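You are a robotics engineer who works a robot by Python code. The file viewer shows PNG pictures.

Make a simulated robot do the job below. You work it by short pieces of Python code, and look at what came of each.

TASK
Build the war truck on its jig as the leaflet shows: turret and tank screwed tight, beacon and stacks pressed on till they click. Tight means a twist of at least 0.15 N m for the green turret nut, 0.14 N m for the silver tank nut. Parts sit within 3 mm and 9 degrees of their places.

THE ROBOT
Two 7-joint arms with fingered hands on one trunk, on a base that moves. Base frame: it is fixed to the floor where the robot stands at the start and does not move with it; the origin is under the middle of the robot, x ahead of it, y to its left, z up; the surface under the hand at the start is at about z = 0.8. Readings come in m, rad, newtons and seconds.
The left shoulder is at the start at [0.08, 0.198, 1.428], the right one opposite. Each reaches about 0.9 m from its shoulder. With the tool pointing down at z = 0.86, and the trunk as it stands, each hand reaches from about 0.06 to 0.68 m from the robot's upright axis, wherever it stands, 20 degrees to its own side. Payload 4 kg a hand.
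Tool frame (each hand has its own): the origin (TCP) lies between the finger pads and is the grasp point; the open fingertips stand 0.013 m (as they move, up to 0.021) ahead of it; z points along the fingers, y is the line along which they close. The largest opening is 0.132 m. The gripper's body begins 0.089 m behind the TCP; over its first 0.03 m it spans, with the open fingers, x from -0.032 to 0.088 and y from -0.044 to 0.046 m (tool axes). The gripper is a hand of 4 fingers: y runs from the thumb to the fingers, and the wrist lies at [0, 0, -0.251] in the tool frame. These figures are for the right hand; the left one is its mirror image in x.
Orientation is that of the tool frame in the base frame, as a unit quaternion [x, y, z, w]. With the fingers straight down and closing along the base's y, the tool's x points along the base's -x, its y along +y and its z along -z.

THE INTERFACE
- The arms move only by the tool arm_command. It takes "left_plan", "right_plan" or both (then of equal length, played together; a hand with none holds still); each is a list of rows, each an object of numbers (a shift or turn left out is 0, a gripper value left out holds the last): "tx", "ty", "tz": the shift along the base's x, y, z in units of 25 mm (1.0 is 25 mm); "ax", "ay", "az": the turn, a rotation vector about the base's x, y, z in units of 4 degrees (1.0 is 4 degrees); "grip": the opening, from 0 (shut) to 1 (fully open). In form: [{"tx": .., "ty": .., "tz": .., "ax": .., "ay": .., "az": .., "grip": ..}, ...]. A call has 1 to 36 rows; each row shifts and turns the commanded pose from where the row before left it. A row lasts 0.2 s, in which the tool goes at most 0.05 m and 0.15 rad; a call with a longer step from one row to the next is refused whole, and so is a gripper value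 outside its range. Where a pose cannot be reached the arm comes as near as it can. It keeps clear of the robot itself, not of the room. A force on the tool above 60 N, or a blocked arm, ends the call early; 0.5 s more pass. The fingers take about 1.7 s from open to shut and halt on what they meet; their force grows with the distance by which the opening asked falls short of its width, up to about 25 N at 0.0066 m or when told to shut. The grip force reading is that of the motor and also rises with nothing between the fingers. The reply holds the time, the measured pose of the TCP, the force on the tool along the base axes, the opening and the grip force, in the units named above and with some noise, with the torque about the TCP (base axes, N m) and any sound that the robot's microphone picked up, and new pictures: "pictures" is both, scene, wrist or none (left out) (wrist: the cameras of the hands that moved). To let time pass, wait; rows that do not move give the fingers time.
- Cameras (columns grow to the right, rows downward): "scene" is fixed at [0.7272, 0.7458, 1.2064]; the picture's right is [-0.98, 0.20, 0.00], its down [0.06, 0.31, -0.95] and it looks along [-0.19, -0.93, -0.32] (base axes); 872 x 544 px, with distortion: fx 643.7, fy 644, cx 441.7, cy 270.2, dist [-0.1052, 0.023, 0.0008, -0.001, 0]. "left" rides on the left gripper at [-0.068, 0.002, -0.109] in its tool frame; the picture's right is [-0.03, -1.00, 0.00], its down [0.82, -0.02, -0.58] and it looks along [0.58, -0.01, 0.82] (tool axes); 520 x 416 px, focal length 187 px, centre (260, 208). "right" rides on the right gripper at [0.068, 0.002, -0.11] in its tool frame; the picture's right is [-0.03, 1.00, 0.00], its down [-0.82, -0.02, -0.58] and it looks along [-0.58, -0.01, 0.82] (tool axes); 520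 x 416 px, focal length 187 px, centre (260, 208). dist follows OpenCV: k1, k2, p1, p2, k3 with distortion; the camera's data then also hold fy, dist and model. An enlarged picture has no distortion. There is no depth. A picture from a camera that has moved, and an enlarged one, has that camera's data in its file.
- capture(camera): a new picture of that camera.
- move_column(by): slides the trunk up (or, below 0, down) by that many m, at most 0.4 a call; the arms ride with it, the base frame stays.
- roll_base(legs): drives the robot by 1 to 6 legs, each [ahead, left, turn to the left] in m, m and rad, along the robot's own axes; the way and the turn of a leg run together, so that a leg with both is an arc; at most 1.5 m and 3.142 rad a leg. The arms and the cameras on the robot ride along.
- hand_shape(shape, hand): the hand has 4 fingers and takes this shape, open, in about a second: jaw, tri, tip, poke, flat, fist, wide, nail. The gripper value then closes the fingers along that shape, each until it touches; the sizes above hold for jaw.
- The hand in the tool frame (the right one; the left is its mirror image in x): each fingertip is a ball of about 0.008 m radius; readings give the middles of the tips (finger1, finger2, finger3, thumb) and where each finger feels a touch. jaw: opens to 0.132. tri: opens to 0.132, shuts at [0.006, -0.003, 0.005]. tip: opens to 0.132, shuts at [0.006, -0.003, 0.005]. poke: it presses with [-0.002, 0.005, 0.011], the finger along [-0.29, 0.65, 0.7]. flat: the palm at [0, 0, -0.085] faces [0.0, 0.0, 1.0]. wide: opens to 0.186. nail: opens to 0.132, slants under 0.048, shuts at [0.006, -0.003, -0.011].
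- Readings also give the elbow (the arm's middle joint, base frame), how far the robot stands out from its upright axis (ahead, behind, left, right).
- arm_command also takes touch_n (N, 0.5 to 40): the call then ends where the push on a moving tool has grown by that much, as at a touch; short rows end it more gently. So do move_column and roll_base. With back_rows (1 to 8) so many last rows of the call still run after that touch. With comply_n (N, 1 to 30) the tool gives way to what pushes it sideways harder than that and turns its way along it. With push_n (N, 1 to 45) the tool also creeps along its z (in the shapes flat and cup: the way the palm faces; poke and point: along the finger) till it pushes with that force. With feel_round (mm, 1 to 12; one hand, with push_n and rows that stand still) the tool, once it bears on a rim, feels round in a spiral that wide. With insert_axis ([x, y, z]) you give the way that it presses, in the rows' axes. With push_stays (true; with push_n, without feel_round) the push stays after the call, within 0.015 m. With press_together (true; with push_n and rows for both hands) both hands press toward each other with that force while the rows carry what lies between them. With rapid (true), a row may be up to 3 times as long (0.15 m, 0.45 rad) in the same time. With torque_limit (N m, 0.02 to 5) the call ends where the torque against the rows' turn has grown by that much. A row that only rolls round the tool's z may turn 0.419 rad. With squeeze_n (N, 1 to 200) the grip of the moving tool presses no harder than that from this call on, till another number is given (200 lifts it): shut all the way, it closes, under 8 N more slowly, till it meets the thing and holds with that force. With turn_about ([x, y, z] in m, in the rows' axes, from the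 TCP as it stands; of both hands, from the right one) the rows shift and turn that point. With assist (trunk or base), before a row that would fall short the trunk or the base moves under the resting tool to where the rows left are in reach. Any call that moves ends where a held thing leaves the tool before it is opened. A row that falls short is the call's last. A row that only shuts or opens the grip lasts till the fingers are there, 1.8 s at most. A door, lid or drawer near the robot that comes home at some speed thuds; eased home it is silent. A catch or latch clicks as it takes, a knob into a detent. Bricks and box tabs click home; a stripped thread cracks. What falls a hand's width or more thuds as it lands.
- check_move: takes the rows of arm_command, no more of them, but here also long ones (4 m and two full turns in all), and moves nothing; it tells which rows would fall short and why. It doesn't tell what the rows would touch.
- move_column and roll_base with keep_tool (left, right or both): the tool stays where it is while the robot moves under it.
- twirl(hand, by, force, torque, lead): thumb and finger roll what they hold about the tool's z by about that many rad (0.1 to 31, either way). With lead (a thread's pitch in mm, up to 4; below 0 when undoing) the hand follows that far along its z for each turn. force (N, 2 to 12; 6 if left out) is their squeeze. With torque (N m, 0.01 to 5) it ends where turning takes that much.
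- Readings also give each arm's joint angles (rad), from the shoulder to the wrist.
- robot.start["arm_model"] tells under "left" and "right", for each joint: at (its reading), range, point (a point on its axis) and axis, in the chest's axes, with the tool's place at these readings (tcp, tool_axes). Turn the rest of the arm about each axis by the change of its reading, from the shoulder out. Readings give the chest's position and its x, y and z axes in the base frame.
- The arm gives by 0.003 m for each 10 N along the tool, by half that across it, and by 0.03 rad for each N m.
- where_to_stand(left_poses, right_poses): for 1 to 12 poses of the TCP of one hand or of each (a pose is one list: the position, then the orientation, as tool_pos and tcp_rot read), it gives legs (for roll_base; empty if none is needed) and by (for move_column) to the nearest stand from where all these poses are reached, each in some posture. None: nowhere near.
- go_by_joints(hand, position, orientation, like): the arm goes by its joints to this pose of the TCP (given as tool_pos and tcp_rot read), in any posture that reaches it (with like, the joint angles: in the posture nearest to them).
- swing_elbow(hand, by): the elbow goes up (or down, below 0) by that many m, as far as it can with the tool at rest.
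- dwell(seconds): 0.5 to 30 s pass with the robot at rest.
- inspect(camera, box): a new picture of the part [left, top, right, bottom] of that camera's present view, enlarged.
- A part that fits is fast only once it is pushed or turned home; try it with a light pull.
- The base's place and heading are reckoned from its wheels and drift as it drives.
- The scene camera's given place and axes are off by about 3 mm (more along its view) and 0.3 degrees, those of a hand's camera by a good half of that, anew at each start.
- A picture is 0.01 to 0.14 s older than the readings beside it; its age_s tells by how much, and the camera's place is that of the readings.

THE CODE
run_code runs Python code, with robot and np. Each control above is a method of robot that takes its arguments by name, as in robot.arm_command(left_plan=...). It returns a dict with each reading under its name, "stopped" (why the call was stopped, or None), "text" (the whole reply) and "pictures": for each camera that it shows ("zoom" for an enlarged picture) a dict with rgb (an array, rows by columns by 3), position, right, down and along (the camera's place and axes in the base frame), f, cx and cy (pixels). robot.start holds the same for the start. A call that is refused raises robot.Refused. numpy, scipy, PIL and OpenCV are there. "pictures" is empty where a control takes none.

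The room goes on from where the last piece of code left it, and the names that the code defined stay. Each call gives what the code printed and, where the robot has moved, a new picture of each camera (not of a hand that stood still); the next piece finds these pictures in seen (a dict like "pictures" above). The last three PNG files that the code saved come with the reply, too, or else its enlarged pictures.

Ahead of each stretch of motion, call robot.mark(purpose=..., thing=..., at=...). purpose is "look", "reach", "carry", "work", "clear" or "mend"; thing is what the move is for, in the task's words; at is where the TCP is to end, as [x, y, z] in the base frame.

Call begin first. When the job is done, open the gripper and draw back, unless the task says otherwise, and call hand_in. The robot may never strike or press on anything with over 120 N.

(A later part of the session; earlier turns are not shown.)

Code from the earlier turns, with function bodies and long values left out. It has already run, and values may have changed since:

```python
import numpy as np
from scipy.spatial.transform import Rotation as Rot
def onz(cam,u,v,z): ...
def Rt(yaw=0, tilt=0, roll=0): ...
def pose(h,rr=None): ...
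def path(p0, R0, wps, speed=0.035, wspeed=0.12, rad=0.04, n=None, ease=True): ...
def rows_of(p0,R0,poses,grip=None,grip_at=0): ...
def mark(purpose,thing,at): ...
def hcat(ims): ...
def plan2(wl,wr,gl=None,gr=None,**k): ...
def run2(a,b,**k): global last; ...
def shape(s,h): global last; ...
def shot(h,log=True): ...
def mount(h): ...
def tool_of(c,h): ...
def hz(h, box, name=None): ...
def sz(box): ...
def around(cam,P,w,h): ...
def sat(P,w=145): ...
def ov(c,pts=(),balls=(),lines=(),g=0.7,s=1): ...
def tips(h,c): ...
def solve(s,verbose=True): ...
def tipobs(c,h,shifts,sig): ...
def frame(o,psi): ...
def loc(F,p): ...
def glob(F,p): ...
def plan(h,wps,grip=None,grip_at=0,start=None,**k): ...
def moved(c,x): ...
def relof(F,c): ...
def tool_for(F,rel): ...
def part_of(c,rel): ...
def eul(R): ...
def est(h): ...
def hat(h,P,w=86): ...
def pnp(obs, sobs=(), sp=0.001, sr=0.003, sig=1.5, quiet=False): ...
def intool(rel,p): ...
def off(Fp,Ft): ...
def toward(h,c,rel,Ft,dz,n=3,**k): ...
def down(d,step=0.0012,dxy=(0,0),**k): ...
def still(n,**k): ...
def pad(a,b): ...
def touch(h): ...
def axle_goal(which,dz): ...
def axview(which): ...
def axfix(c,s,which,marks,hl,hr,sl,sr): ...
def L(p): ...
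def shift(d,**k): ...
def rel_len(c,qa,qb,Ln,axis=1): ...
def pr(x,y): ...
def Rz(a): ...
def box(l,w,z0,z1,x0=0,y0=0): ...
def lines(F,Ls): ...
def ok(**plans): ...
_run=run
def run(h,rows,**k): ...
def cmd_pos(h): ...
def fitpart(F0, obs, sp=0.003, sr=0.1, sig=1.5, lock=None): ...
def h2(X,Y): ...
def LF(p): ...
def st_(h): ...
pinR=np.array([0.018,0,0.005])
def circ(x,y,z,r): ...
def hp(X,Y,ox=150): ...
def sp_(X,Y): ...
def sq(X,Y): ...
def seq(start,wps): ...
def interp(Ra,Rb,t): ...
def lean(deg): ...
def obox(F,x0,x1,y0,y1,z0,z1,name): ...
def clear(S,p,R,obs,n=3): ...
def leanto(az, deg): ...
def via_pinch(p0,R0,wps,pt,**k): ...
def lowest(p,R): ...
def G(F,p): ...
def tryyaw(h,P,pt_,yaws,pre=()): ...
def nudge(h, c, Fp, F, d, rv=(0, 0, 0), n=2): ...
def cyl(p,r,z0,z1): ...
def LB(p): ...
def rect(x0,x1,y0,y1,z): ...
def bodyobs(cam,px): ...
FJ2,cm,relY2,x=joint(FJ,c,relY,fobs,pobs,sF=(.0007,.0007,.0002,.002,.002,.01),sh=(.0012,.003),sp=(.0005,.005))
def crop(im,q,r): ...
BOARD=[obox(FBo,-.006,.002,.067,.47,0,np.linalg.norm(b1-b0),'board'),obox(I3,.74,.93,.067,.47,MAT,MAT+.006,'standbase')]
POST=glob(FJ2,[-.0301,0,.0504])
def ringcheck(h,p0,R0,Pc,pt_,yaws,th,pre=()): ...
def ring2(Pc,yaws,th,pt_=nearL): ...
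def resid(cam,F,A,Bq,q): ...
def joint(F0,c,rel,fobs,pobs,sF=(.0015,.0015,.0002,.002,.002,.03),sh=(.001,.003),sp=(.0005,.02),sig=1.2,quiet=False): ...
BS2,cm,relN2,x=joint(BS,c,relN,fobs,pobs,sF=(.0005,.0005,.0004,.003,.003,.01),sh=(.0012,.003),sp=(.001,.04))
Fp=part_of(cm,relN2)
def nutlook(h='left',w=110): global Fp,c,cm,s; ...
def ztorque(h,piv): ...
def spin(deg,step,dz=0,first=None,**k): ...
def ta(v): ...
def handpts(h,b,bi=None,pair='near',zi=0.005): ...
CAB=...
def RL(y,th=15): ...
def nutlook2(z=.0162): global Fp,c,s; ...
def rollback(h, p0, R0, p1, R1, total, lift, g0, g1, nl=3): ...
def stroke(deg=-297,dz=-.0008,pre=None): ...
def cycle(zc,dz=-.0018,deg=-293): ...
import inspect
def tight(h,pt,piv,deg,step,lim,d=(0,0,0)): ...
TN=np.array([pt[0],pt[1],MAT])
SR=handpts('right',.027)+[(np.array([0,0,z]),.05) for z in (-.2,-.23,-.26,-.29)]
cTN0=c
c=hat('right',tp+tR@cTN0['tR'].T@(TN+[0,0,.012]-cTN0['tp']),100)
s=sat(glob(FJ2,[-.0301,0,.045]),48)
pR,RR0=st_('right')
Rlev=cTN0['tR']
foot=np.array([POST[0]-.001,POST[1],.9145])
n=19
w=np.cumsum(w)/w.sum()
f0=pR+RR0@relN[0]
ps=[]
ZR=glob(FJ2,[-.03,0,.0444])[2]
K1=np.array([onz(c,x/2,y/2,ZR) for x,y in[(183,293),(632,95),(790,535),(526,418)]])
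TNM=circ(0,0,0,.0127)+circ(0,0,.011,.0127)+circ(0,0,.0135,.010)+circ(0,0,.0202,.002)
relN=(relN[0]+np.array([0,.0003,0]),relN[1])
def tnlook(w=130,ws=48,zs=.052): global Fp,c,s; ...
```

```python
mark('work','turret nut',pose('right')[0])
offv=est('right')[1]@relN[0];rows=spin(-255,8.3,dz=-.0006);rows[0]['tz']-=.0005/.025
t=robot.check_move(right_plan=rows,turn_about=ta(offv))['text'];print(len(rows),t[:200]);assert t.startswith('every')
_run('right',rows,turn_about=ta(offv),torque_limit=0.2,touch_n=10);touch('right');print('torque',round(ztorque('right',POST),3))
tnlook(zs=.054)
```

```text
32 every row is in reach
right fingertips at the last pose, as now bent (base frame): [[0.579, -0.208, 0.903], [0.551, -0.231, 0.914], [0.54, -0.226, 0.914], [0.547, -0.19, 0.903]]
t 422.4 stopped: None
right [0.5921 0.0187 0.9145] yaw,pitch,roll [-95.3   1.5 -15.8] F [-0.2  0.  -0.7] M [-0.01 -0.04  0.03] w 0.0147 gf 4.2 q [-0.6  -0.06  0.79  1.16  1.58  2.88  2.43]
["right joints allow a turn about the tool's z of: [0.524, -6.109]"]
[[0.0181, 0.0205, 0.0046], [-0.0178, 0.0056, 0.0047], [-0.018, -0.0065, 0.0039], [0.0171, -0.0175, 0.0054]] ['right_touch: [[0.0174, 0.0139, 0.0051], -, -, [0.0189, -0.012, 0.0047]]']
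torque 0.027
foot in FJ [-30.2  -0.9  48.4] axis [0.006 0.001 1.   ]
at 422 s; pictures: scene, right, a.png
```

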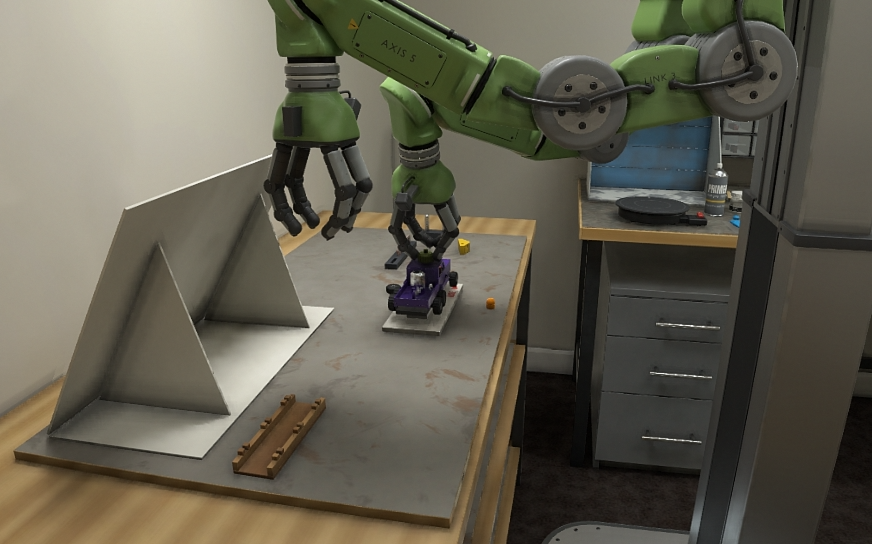

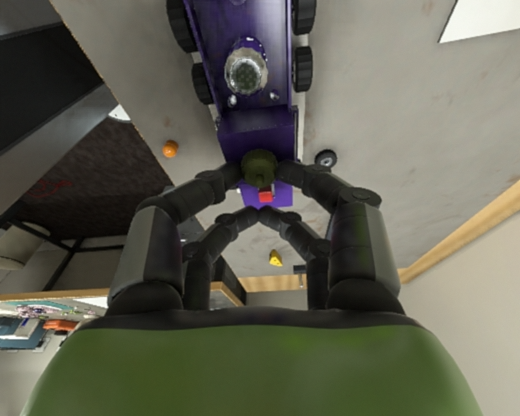

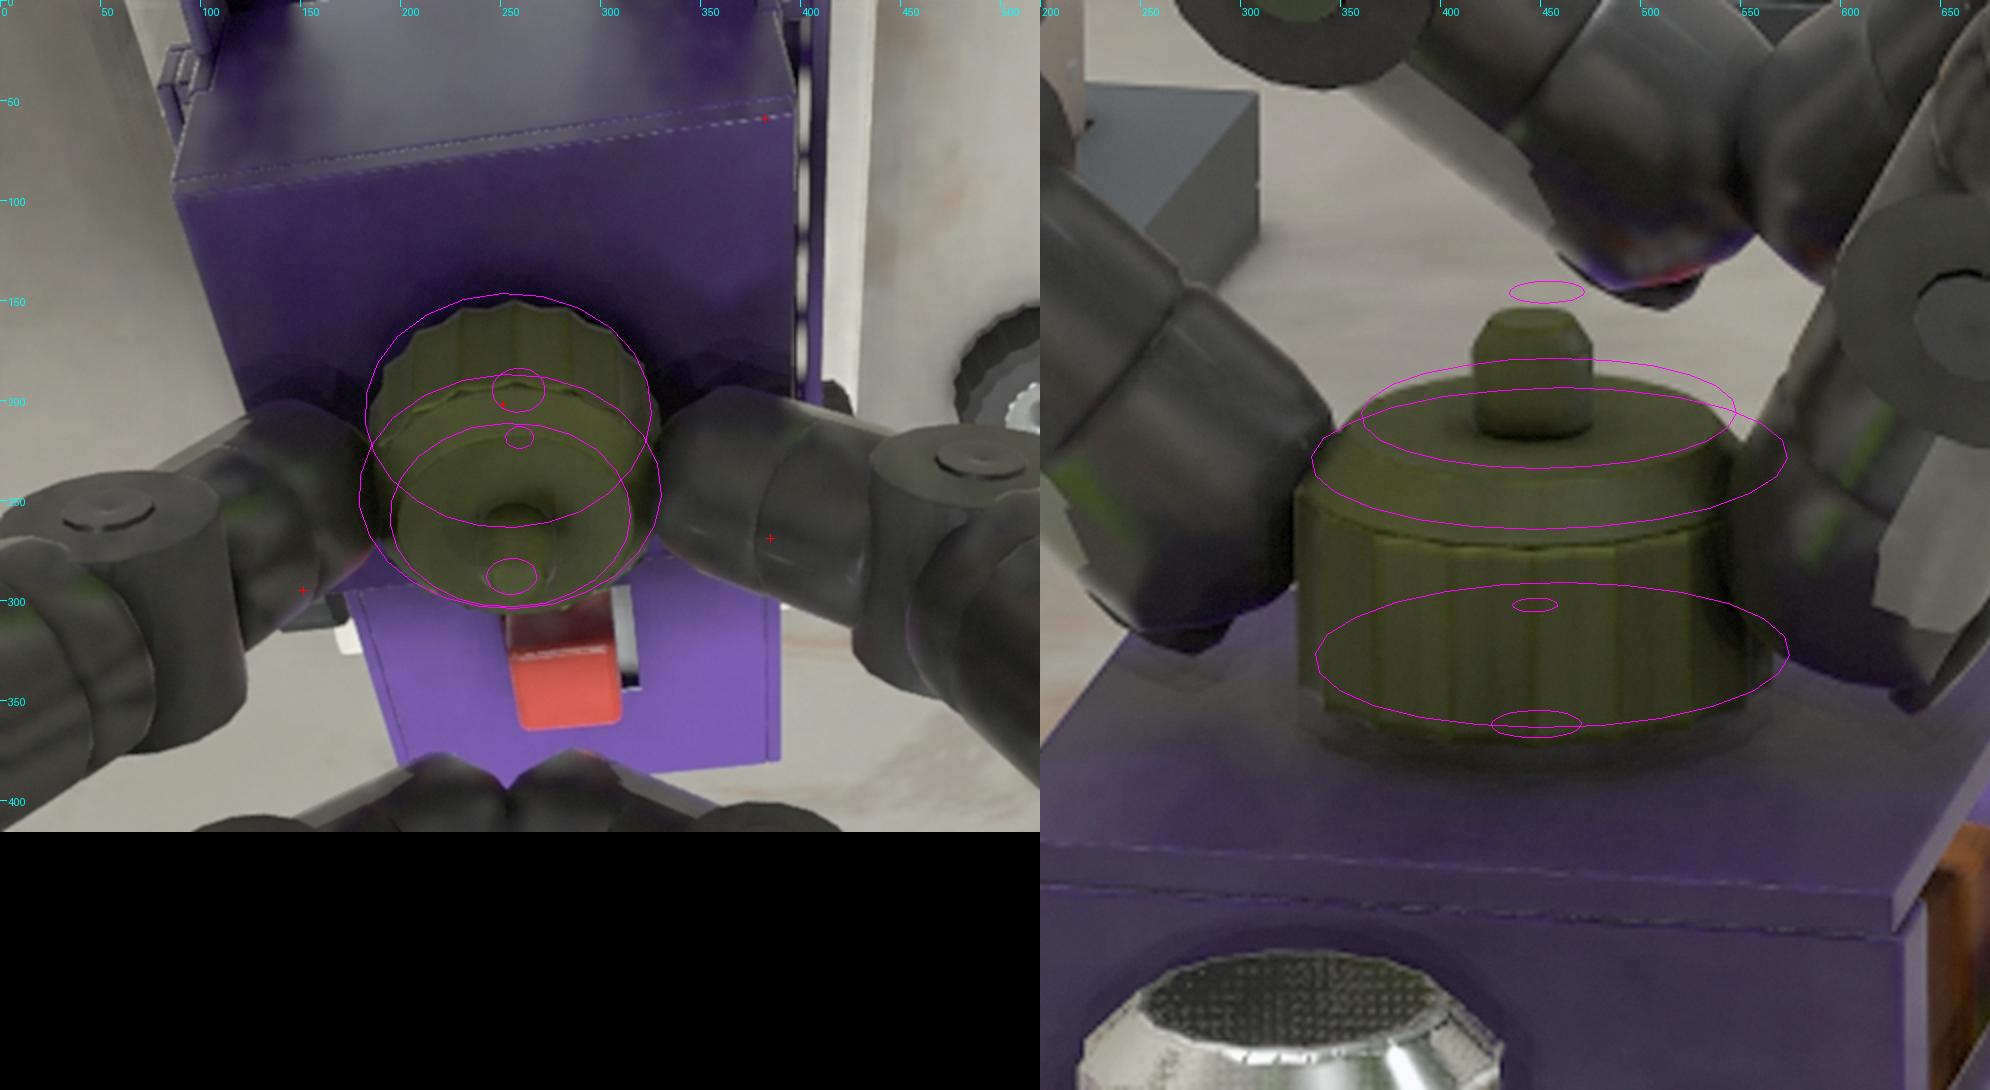

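```python
ctr=np.array([0,0,.005])
p0,R0=st_('right')
Rv0=Rt(-95);pc=glob(FJ2,[-.0296,-.0012,.0565])
up=np.array([0,0,.005])
ps=path(p0,R0,[(pc+up-Rv0@ctr,Rv0)],n=4,ease=False)
tot=216+95;n=int(np.ceil(tot/23))+1;w=np.ones(n);w[0]=w[-1]=.5;w=np.cumsum(w)/w.sum()
ps+=[(pc+up*(1-t)-Rv0@ctr,Rt(-95+tot*t)) for t in w]
rows=rows_of(p0,R0,ps);rows[8]['grip']=.16
rows=[dict(grip=.245)]+rows+[{}]
NUTB=[obox((glob(FJ2,[-.0301,0,0]),FJ2[1]),-.009,.009,-.009,.009,.044,.058,'nut')]
print([float(clear(handpts('right',.0245 if i<9 else .0186),p,R,CAB[:1],1)[0][0]) for i,(p,R) in enumerate(ps)])
def radial(p,R,b): return min(np.linalg.norm((p+R@np.array([sx*.018,sy*b,.005])-pc)[:2]) for sx in(1,-1) for sy in(1,-1))*1000
print([round(radial(p,R,.0242 if i<9 else .0186),1) for i,(p,R) in enumerate(ps)])
run('right',rows);touch('right')
def tn4(z):
    global c,s
    c=hat('right',glob(FJ2,[-.0301,0,.055]),120);s=sat(glob(FJ2,[-.0301,0,.054]),48)
    Fp=(np.r_[(c['tp']+c['tR']@ctr)[:2],glob(FJ2,[-.03,0,z])[2]],np.eye(3));Bl=[(t,.008) for t in tips('right',c)]
    hcat([ov(c,s=2,g=.6,lines=lines(Fp,TNM),balls=Bl),ov(s,s=2,g=.6,lines=lines((glob(FJ2,[-.0301,0,z]),FJ2[1]),TNM),balls=Bl).crop((400,0,1350,1090))]).save('a.png')
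    print('ctr',(loc(FJ2,c['tp']+c['tR']@ctr)*1000).round(1),'cmd',(loc(FJ2,cmd_pos('right')+c['tR']@ctr)*1000).round(1))
tn4(.047)
```

```text
[3.6, 4.7, 5.8, 7.1, 6.9, 6.7, 6.4, 5.8, 5.5, 5.1, 4.8, 4.4, 4.0, 3.7, 3.4, 3.0, 2.6, 2.3, 2.1]
[np.float64(24.1), np.float64(25.6), np.float64(27.7), np.float64(30.2), np.float64(30.2), np.float64(30.2), np.float64(30.2), np.float64(30.2), np.float64(30.2), np.float64(25.9), np.float64(25.9), np.float64(25.9), np.float64(25.9), np.float64(25.9), np.float64(25.9), np.float64(25.9), np.float64(25.9), np.float64(25.9), np.float64(25.9)]
t 427.7 stopped: None
right [0.5942 0.0343 0.9066] yaw,pitch,roll [-143.8   -0.3   -0.1] F [-0.8  0.8 -0.1] M [ 0.01 -0.01  0.01] w 0.0208 gf 0.2 q [-0.5  -0.4   1.35  0.82  2.37  2.19 -2.47]
["right joints allow a turn about the tool's z of: [5.934, -0.524]"]
[[0.0177, 0.0183, 0.0047], [-0.0171, 0.0176, 0.0049], [-0.0185, -0.0183, 0.005], [0.018, -0.0185, 0.0049]] []
ctr [-30.1  -2.2  55.9] cmd [-29.2  -1.3  55.6]
at 428 s; pictures: scene, right, a.png
```

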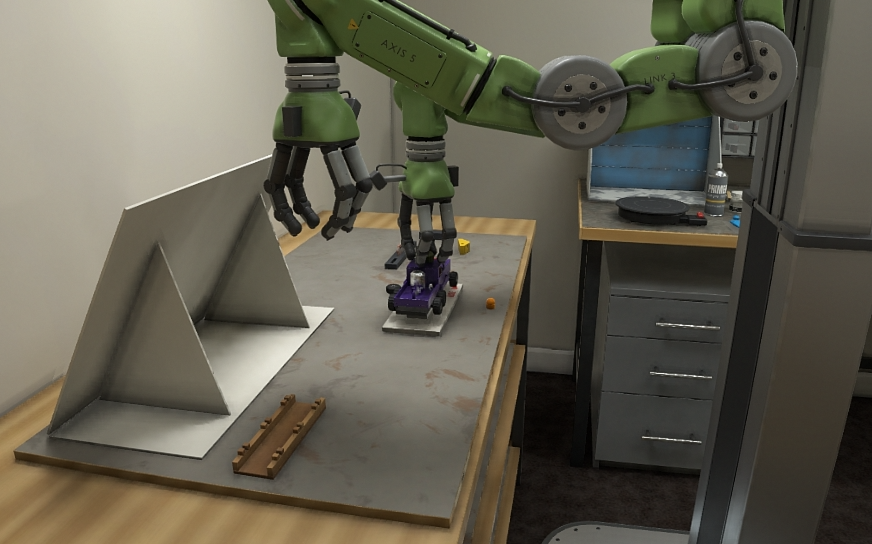

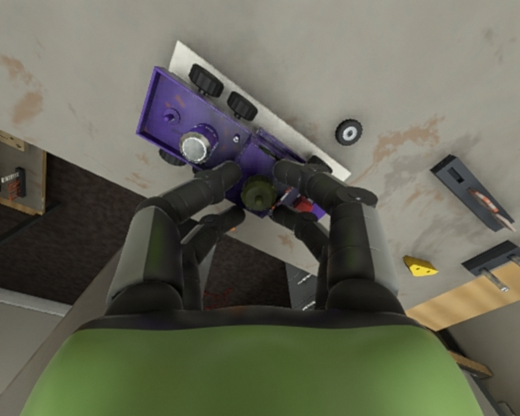

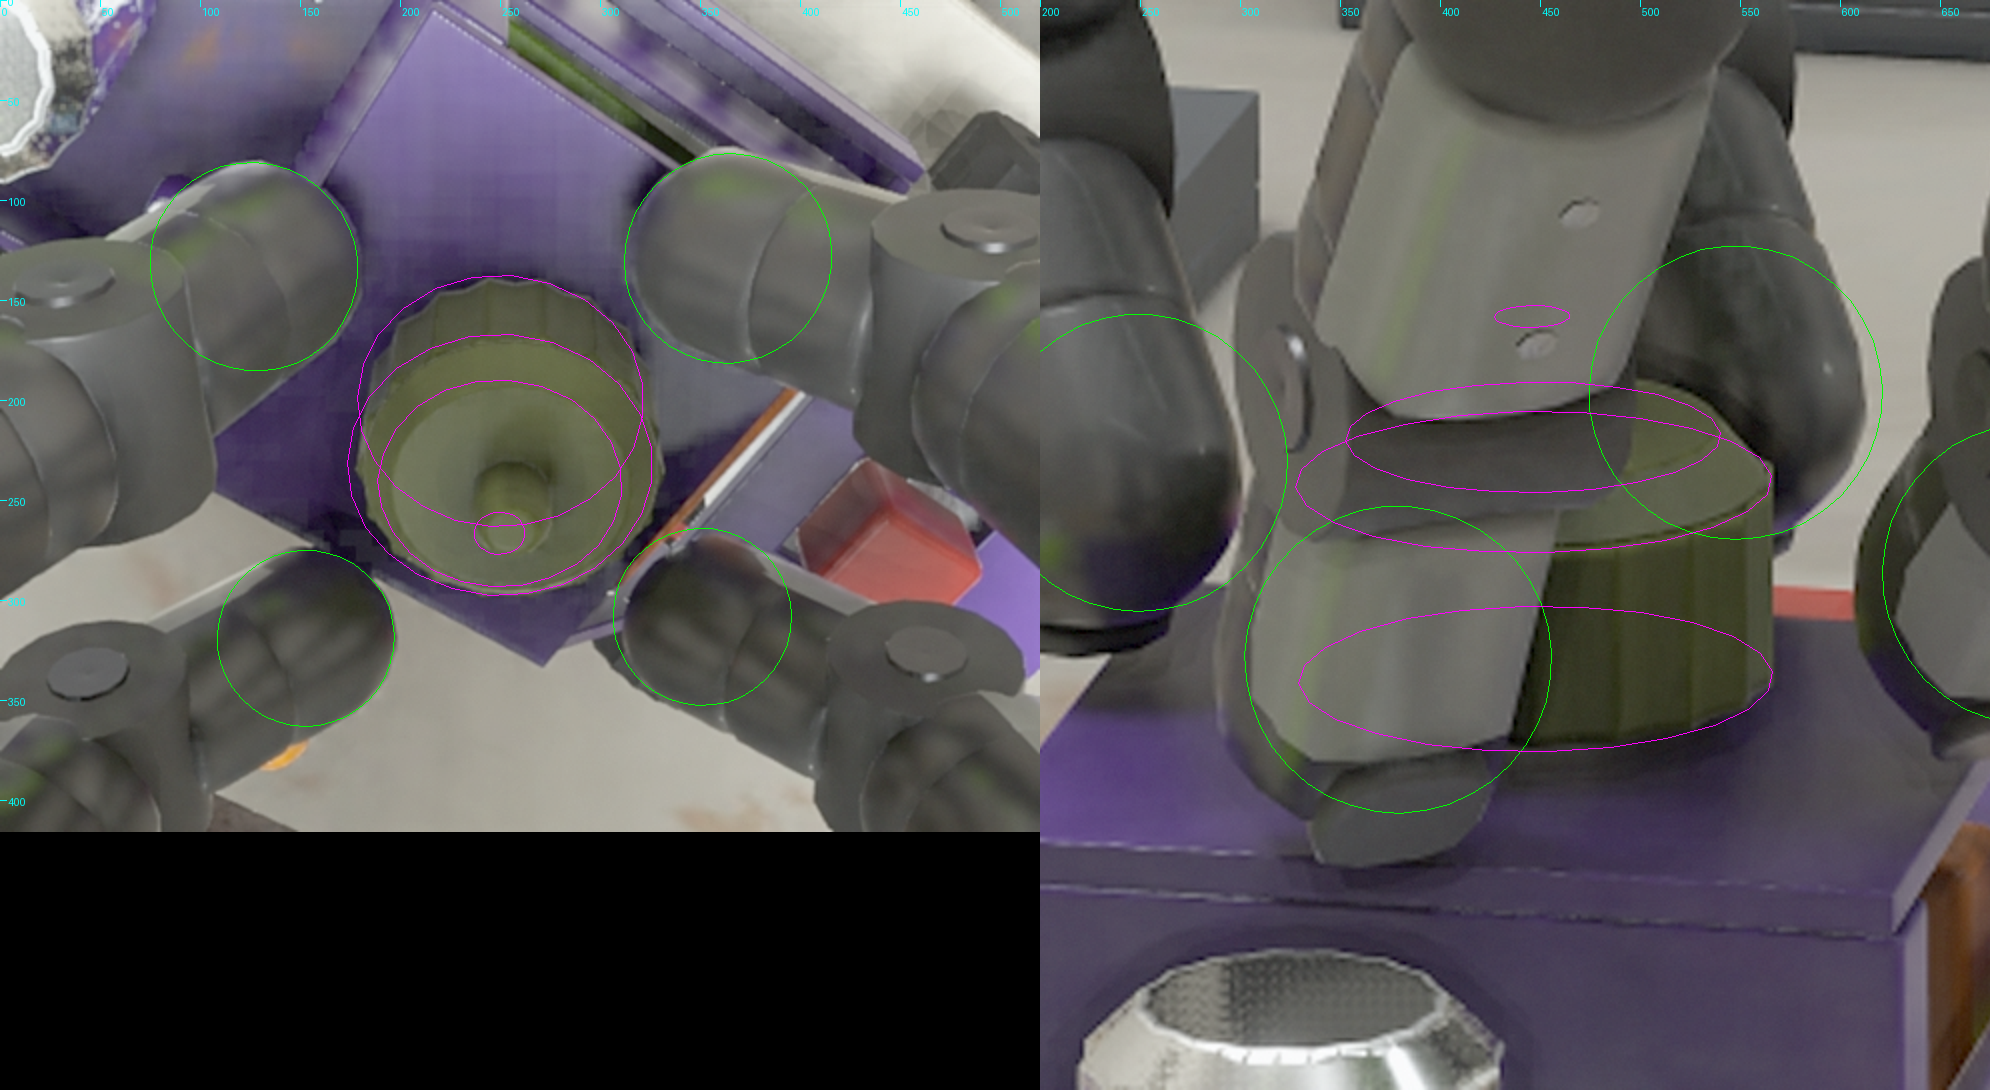

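```python
_run('right',[dict(shift([.0003,-.0004,.0003]),grip=0.0),{},{},{},{}],squeeze_n=9);touch('right');tn4(.047)
```

```text
t 430.1 stopped: None
right [0.5965 0.0326 0.9069] yaw,pitch,roll [-143.9   -0.2   -0. ] F [-0.8 -0.2  0.1] M [0.04 0.04 0.01] w 0.0 gf 6.5 q [-0.5  -0.4   1.35  0.81  2.37  2.19 -2.47]
["right joints allow a turn about the tool's z of: [5.934, -0.524]"]
[[0.0178, 0.0055, 0.005], [-0.018, 0.0063, 0.0045], [-0.0184, -0.0051, 0.0045], [0.0189, -0.0061, 0.005]] []
ctr [-28.7  -0.9  56.1] cmd [-29.3  -1.3  55.8]
at 430 s; pictures: scene, right, a.png
```

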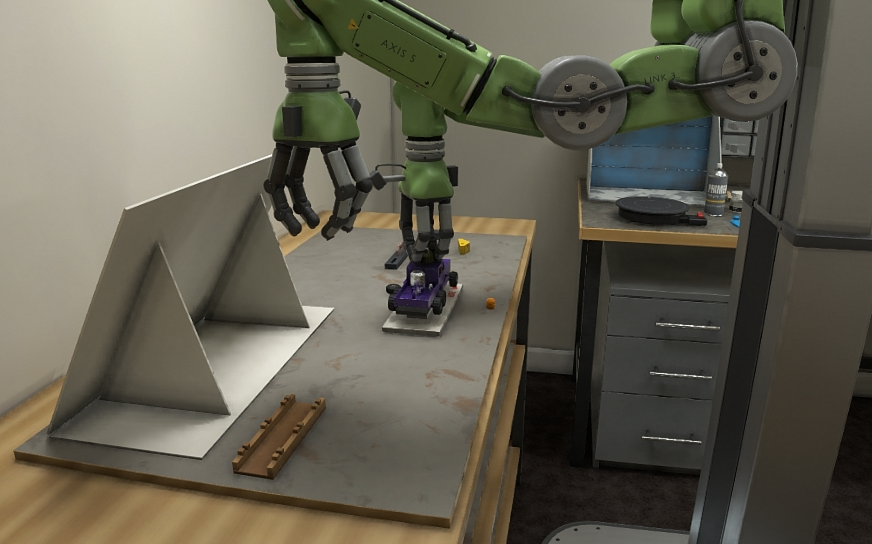

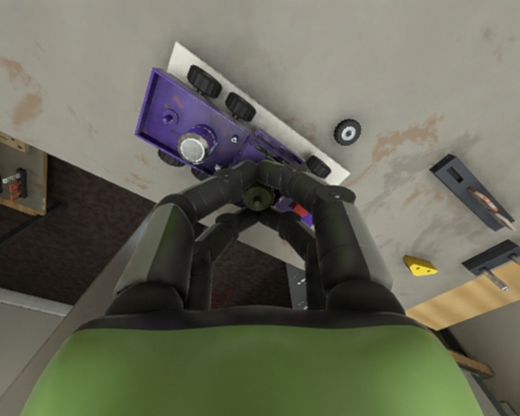

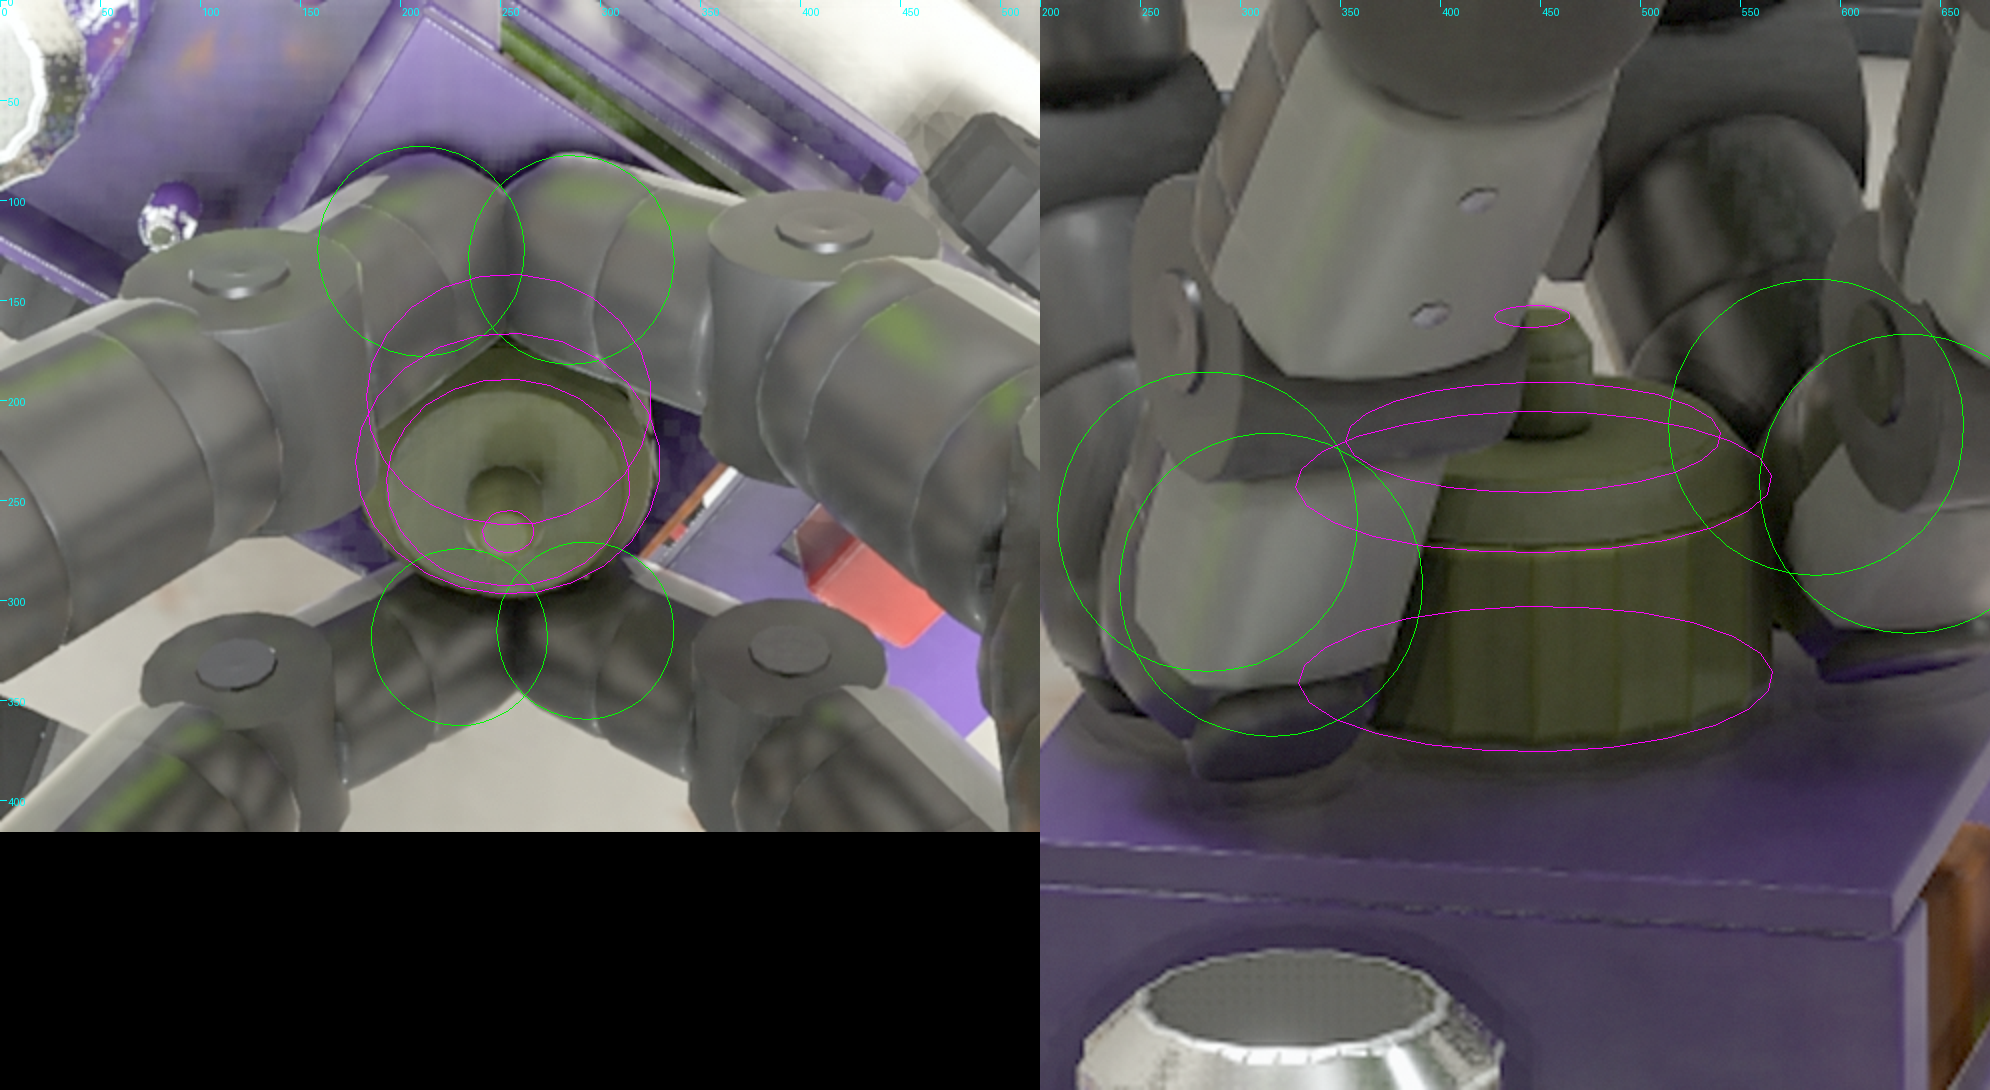

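```python
S=handpts('right',.0185,.006)
TANK=[obox((glob(FJ2,[-.0843,0,0]),FJ2[1]),-.0108,.0108,-.0108,.0108,0,.0441,'tank'),obox((glob(FJ2,[-.0843,0,0]),FJ2[1]),-.008,.008,-.008,.008,0,.0473,'tanktop')]
print([ (y,)+tuple(clear(S,glob(FJ2,[-.0301,0,.055])-Rt(y)@pinR,Rt(y),TANK,1)[0][:2]) for y in (60,70,80,90,100,110,120)])
p0,R0=st_('right');pc=glob(FJ2,[-.0293,-.0013,.0560]);R1=Rt(216)
rows=[dict(grip=.235)]+rows_of(p0,R0,path(p0,R0,[(pc-R1@pinR,R1)],n=3,ease=False))+[{}]
run('right',rows);touch('right')
def tn2(z):
    global c,s
    c=hat('right',glob(FJ2,[-.0301,0,.055]),120);s=sat(glob(FJ2,[-.0301,0,.054]),48)
    Fp=(np.r_[(c['tp']+c['tR']@pinR)[:2],glob(FJ2,[-.03,0,z])[2]],np.eye(3));Bl=[(t,.008) for t in tips('right',c)]
    hcat([ov(c,s=2,g=.6,lines=lines(Fp,TNM),balls=Bl),ov(s,s=2,g=.6,lines=lines((glob(FJ2,[-.0301,0,z]),FJ2[1]),TNM),balls=Bl).crop((400,0,1350,1090))]).save('a.png')
    print('pinch',(loc(FJ2,c['tp']+c['tR']@pinR)*1000).round(1),'cmd',(loc(FJ2,cmd_pos('right')+c['tR']@pinR)*1000).round(1))
tn2(.0472)
```

```text
[(60, np.float64(4.7), 'tank'), (70, np.float64(3.9), 'tank'), (80, np.float64(3.3), 'tank'), (90, np.float64(3.6), 'tank'), (100, np.float64(3.3), 'tank'), (110, np.float64(3.6), 'tank'), (120, np.float64(4.5), 'tank')]
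t 432.2 stopped: None
right [0.5814 0.0232 0.9083] yaw,pitch,roll [-143.9    0.2   -0.1] F [-0.1  0.3  0. ] M [-0.01  0.01  0.01] w 0.0303 gf 0.0 q [-0.49 -0.48  1.39  0.86  2.35  2.22 -2.5 ]
["right joints allow a turn about the tool's z of: [5.934, -0.524]"]
[[0.0187, 0.0237, 0.0042], [-0.0173, 0.024, 0.0049], [-0.018, -0.0235, 0.0054], [0.0186, -0.0227, 0.0062]] []
pinch [-29.5  -1.3  58.1] cmd [-29.   -1.4  56. ]
at 432 s; pictures: scene, right, a.png
```

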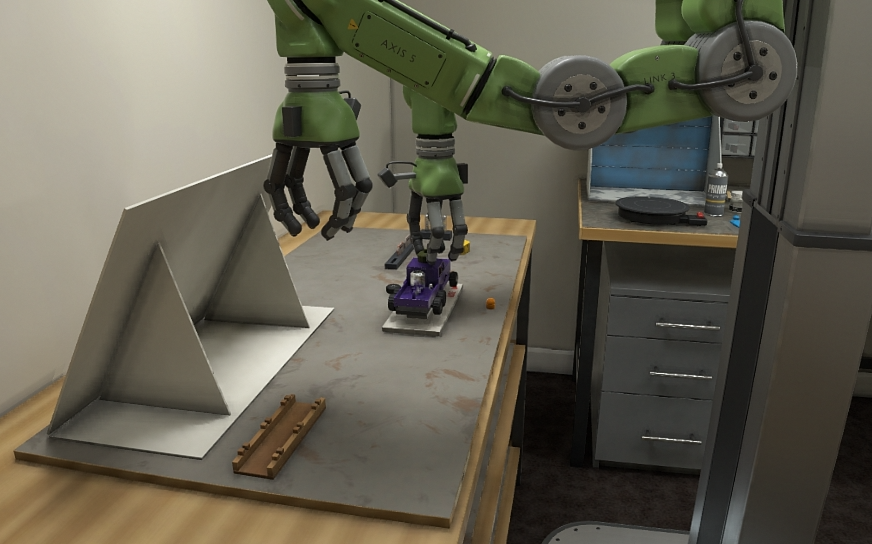

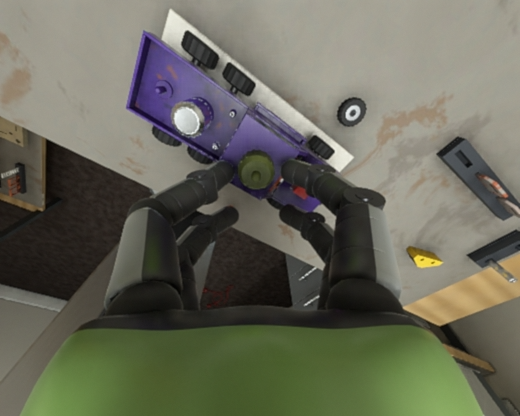

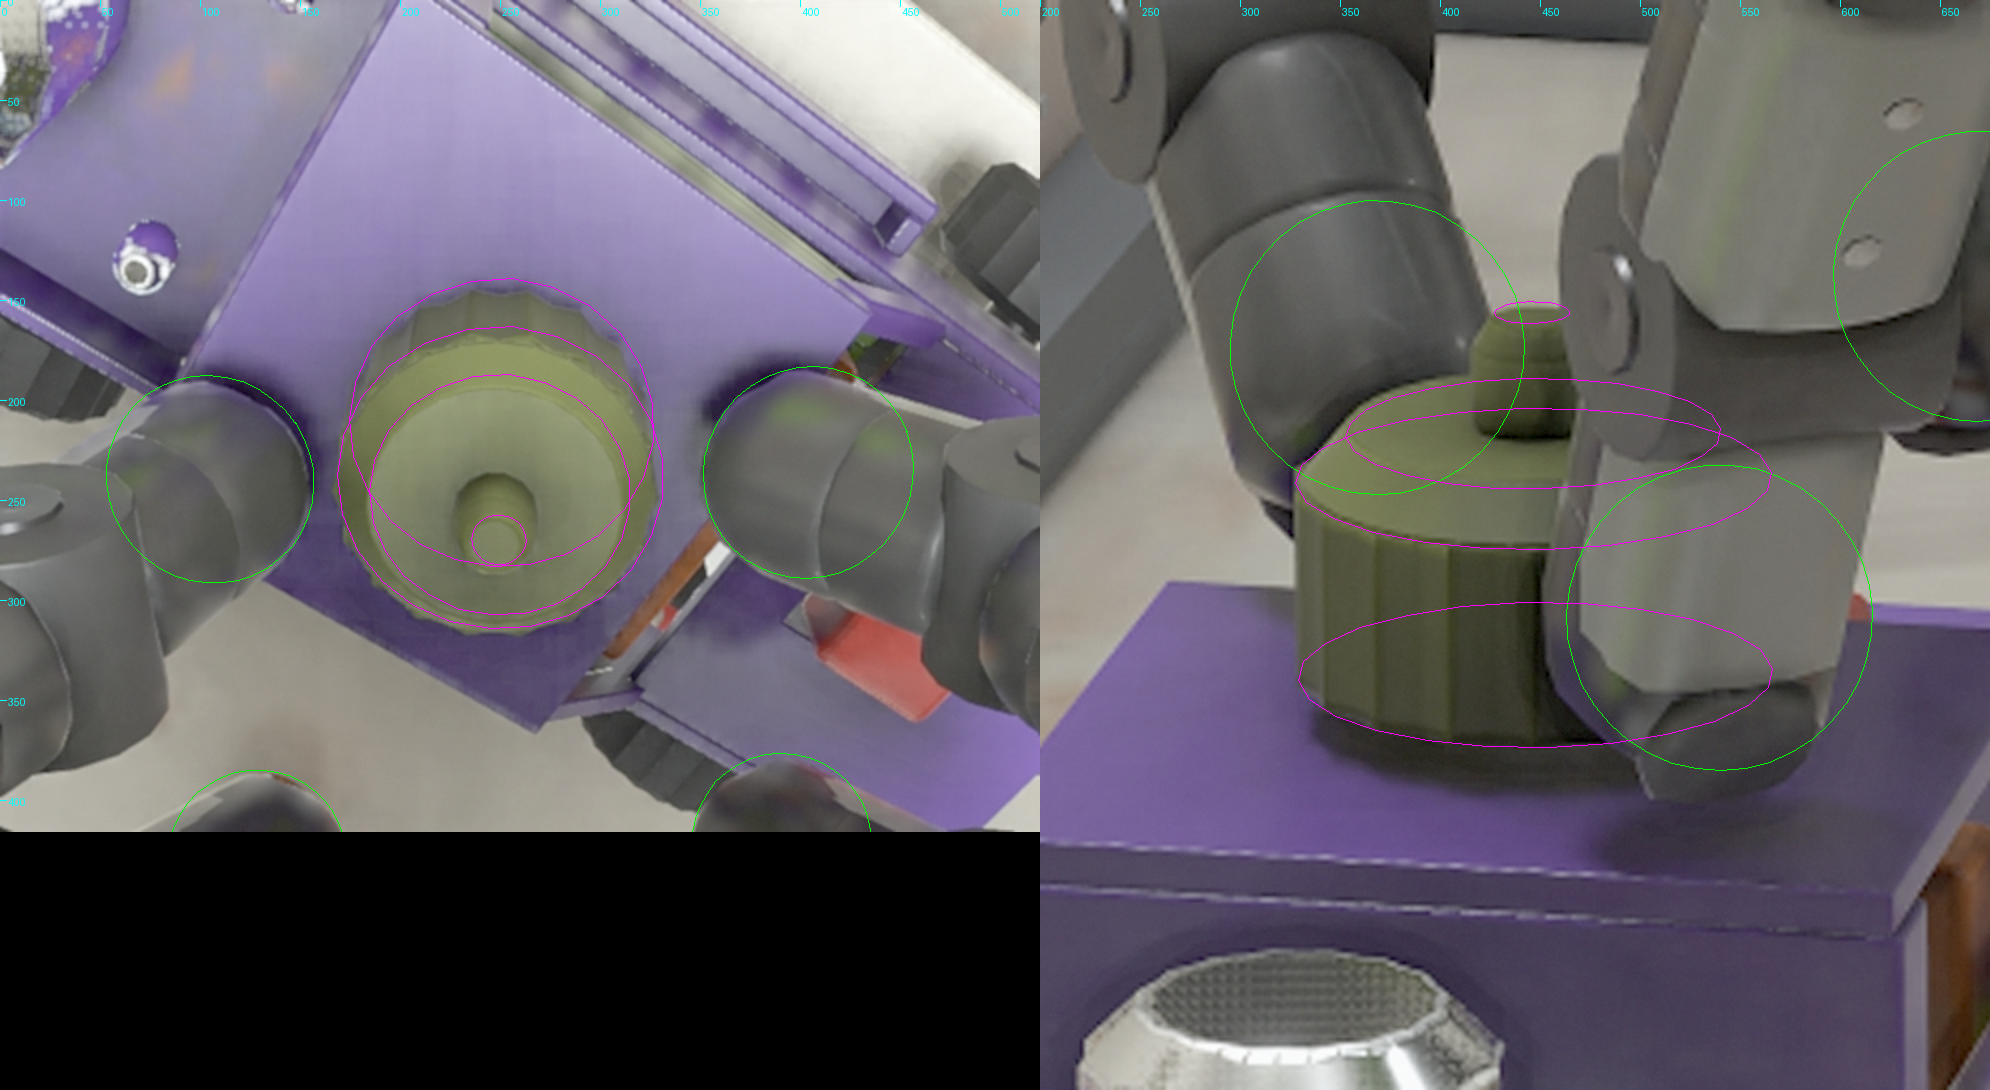

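```python
def strokeR(deg=-330,dz=-.0006,pre=(0,0,0),sq=9):
    _run('right',[dict(shift(pre),grip=0.0),{},{}],squeeze_n=sq);touch('right')
    offv=pose('right')[1]@pinR;rows=spin(deg,12,dz=dz)
    t=robot.check_move(right_plan=rows,turn_about=ta(offv))['text'];assert t.startswith('every'),t
    _run('right',rows,turn_about=ta(offv),torque_limit=0.16);touch('right');print('torque',round(ztorque('right',POST),3))
strokeR(pre=(-.0005,.0007,-.0004));tn2(.0466)
```

```text
t 433.7 stopped: None
right [0.5804 0.023  0.907 ] yaw,pitch,roll [-143.9    0.2   -0.1] F [0.7 0.1 0.6] M [0.01 0.01 0.  ] w 0.0166 gf 0.1 q [-0.49 -0.48  1.39  0.86  2.36  2.21 -2.49]
["right joints allow a turn about the tool's z of: [5.934, -0.524]"]
[[0.0185, 0.0211, 0.0053], [-0.0181, 0.0062, 0.0052], [-0.0181, -0.01, 0.0049], [0.0191, -0.0207, 0.0048]] ['right_touch: [[0.0184, 0.013, 0.0053], -, -, [0.0184, -0.0124, 0.005]]']
Traceback (most recent call last):
  File "code231", line 6, in <module>
    strokeR(pre=(-.0005,.0007,-.0004));tn2(.0466)
    ~~~~~~~^^^^^^^^^^^^^^^^^^^^^^^^^^^
  File "code231", line 5, in strokeR
    _run('right',rows,turn_about=ta(offv),torque_limit=0.16);touch('right');print('torque',round(ztorque('right',POST),3))
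    ~~~~^^^^^^^^^^^^^^^^^^^^^^^^^^^^^^^^^^^^^^^^^^^^^^^^^^^^
  File "code7", line 69, in run
    last=robot.arm_command(**{h+'_plan':rows},**k);show(hs=(h,))
Refused: row 2 steps farther than a row can; nothing moved
at 434 s; pictures: scene, right
```

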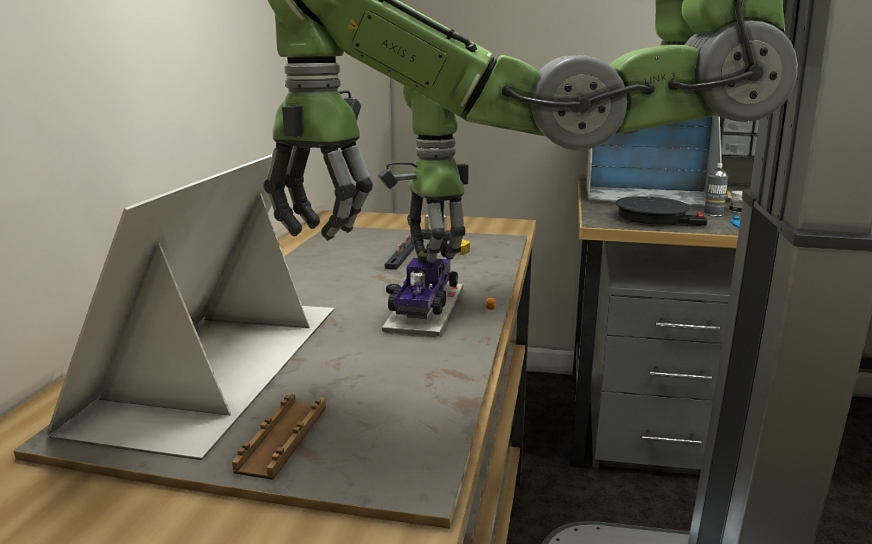

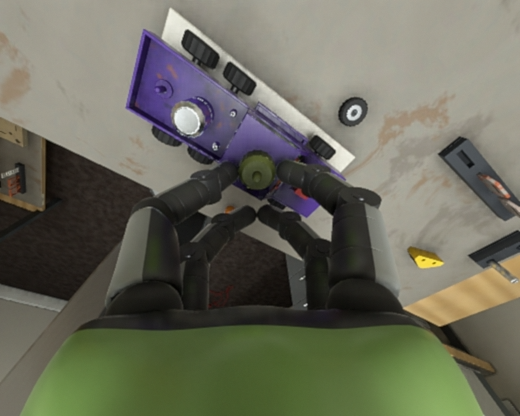

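```python
def strokeR(deg=-293,dz=-.0006,lim=0.16):
    offv=pose('right')[1]@pinR;rows=[{}]+spin(deg,8.55,dz=dz)
    rows=rows[-36:]
    t=robot.check_move(right_plan=rows,turn_about=ta(offv))['text'];assert t.startswith('every'),t
    _run('right',rows,turn_about=ta(offv),torque_limit=lim);touch('right');print('torque',round(ztorque('right',POST),3))
strokeR(-290);tn2(.0466)
```

```text
t 441.4 stopped: None
right [0.6    0.0174 0.9084] yaw,pitch,roll [-74.1   0.2   0.1] F [ 0.5 -1.  -0.4] M [-0.01 -0.04  0.02] w 0.0133 gf 8.6 q [-0.45 -0.02  0.49  1.55  1.96  2.74  2.14]
["right joints allow a turn about the tool's z of: [0.873, -5.585]"]
[[0.0178, 0.0177, 0.0048], [-0.0181, 0.0039, 0.0048], [-0.0175, -0.0077, 0.0045], [0.0188, -0.0178, 0.0047]] ['right_touch: [[0.0188, 0.0127, 0.0045], -, -, [0.0186, -0.0138, 0.0052]]']
torque 0.026
pinch [-30.1  -1.7  57.2] cmd [-29.9  -1.5  55.6]
at 441 s; pictures: scene, right, a.png
```

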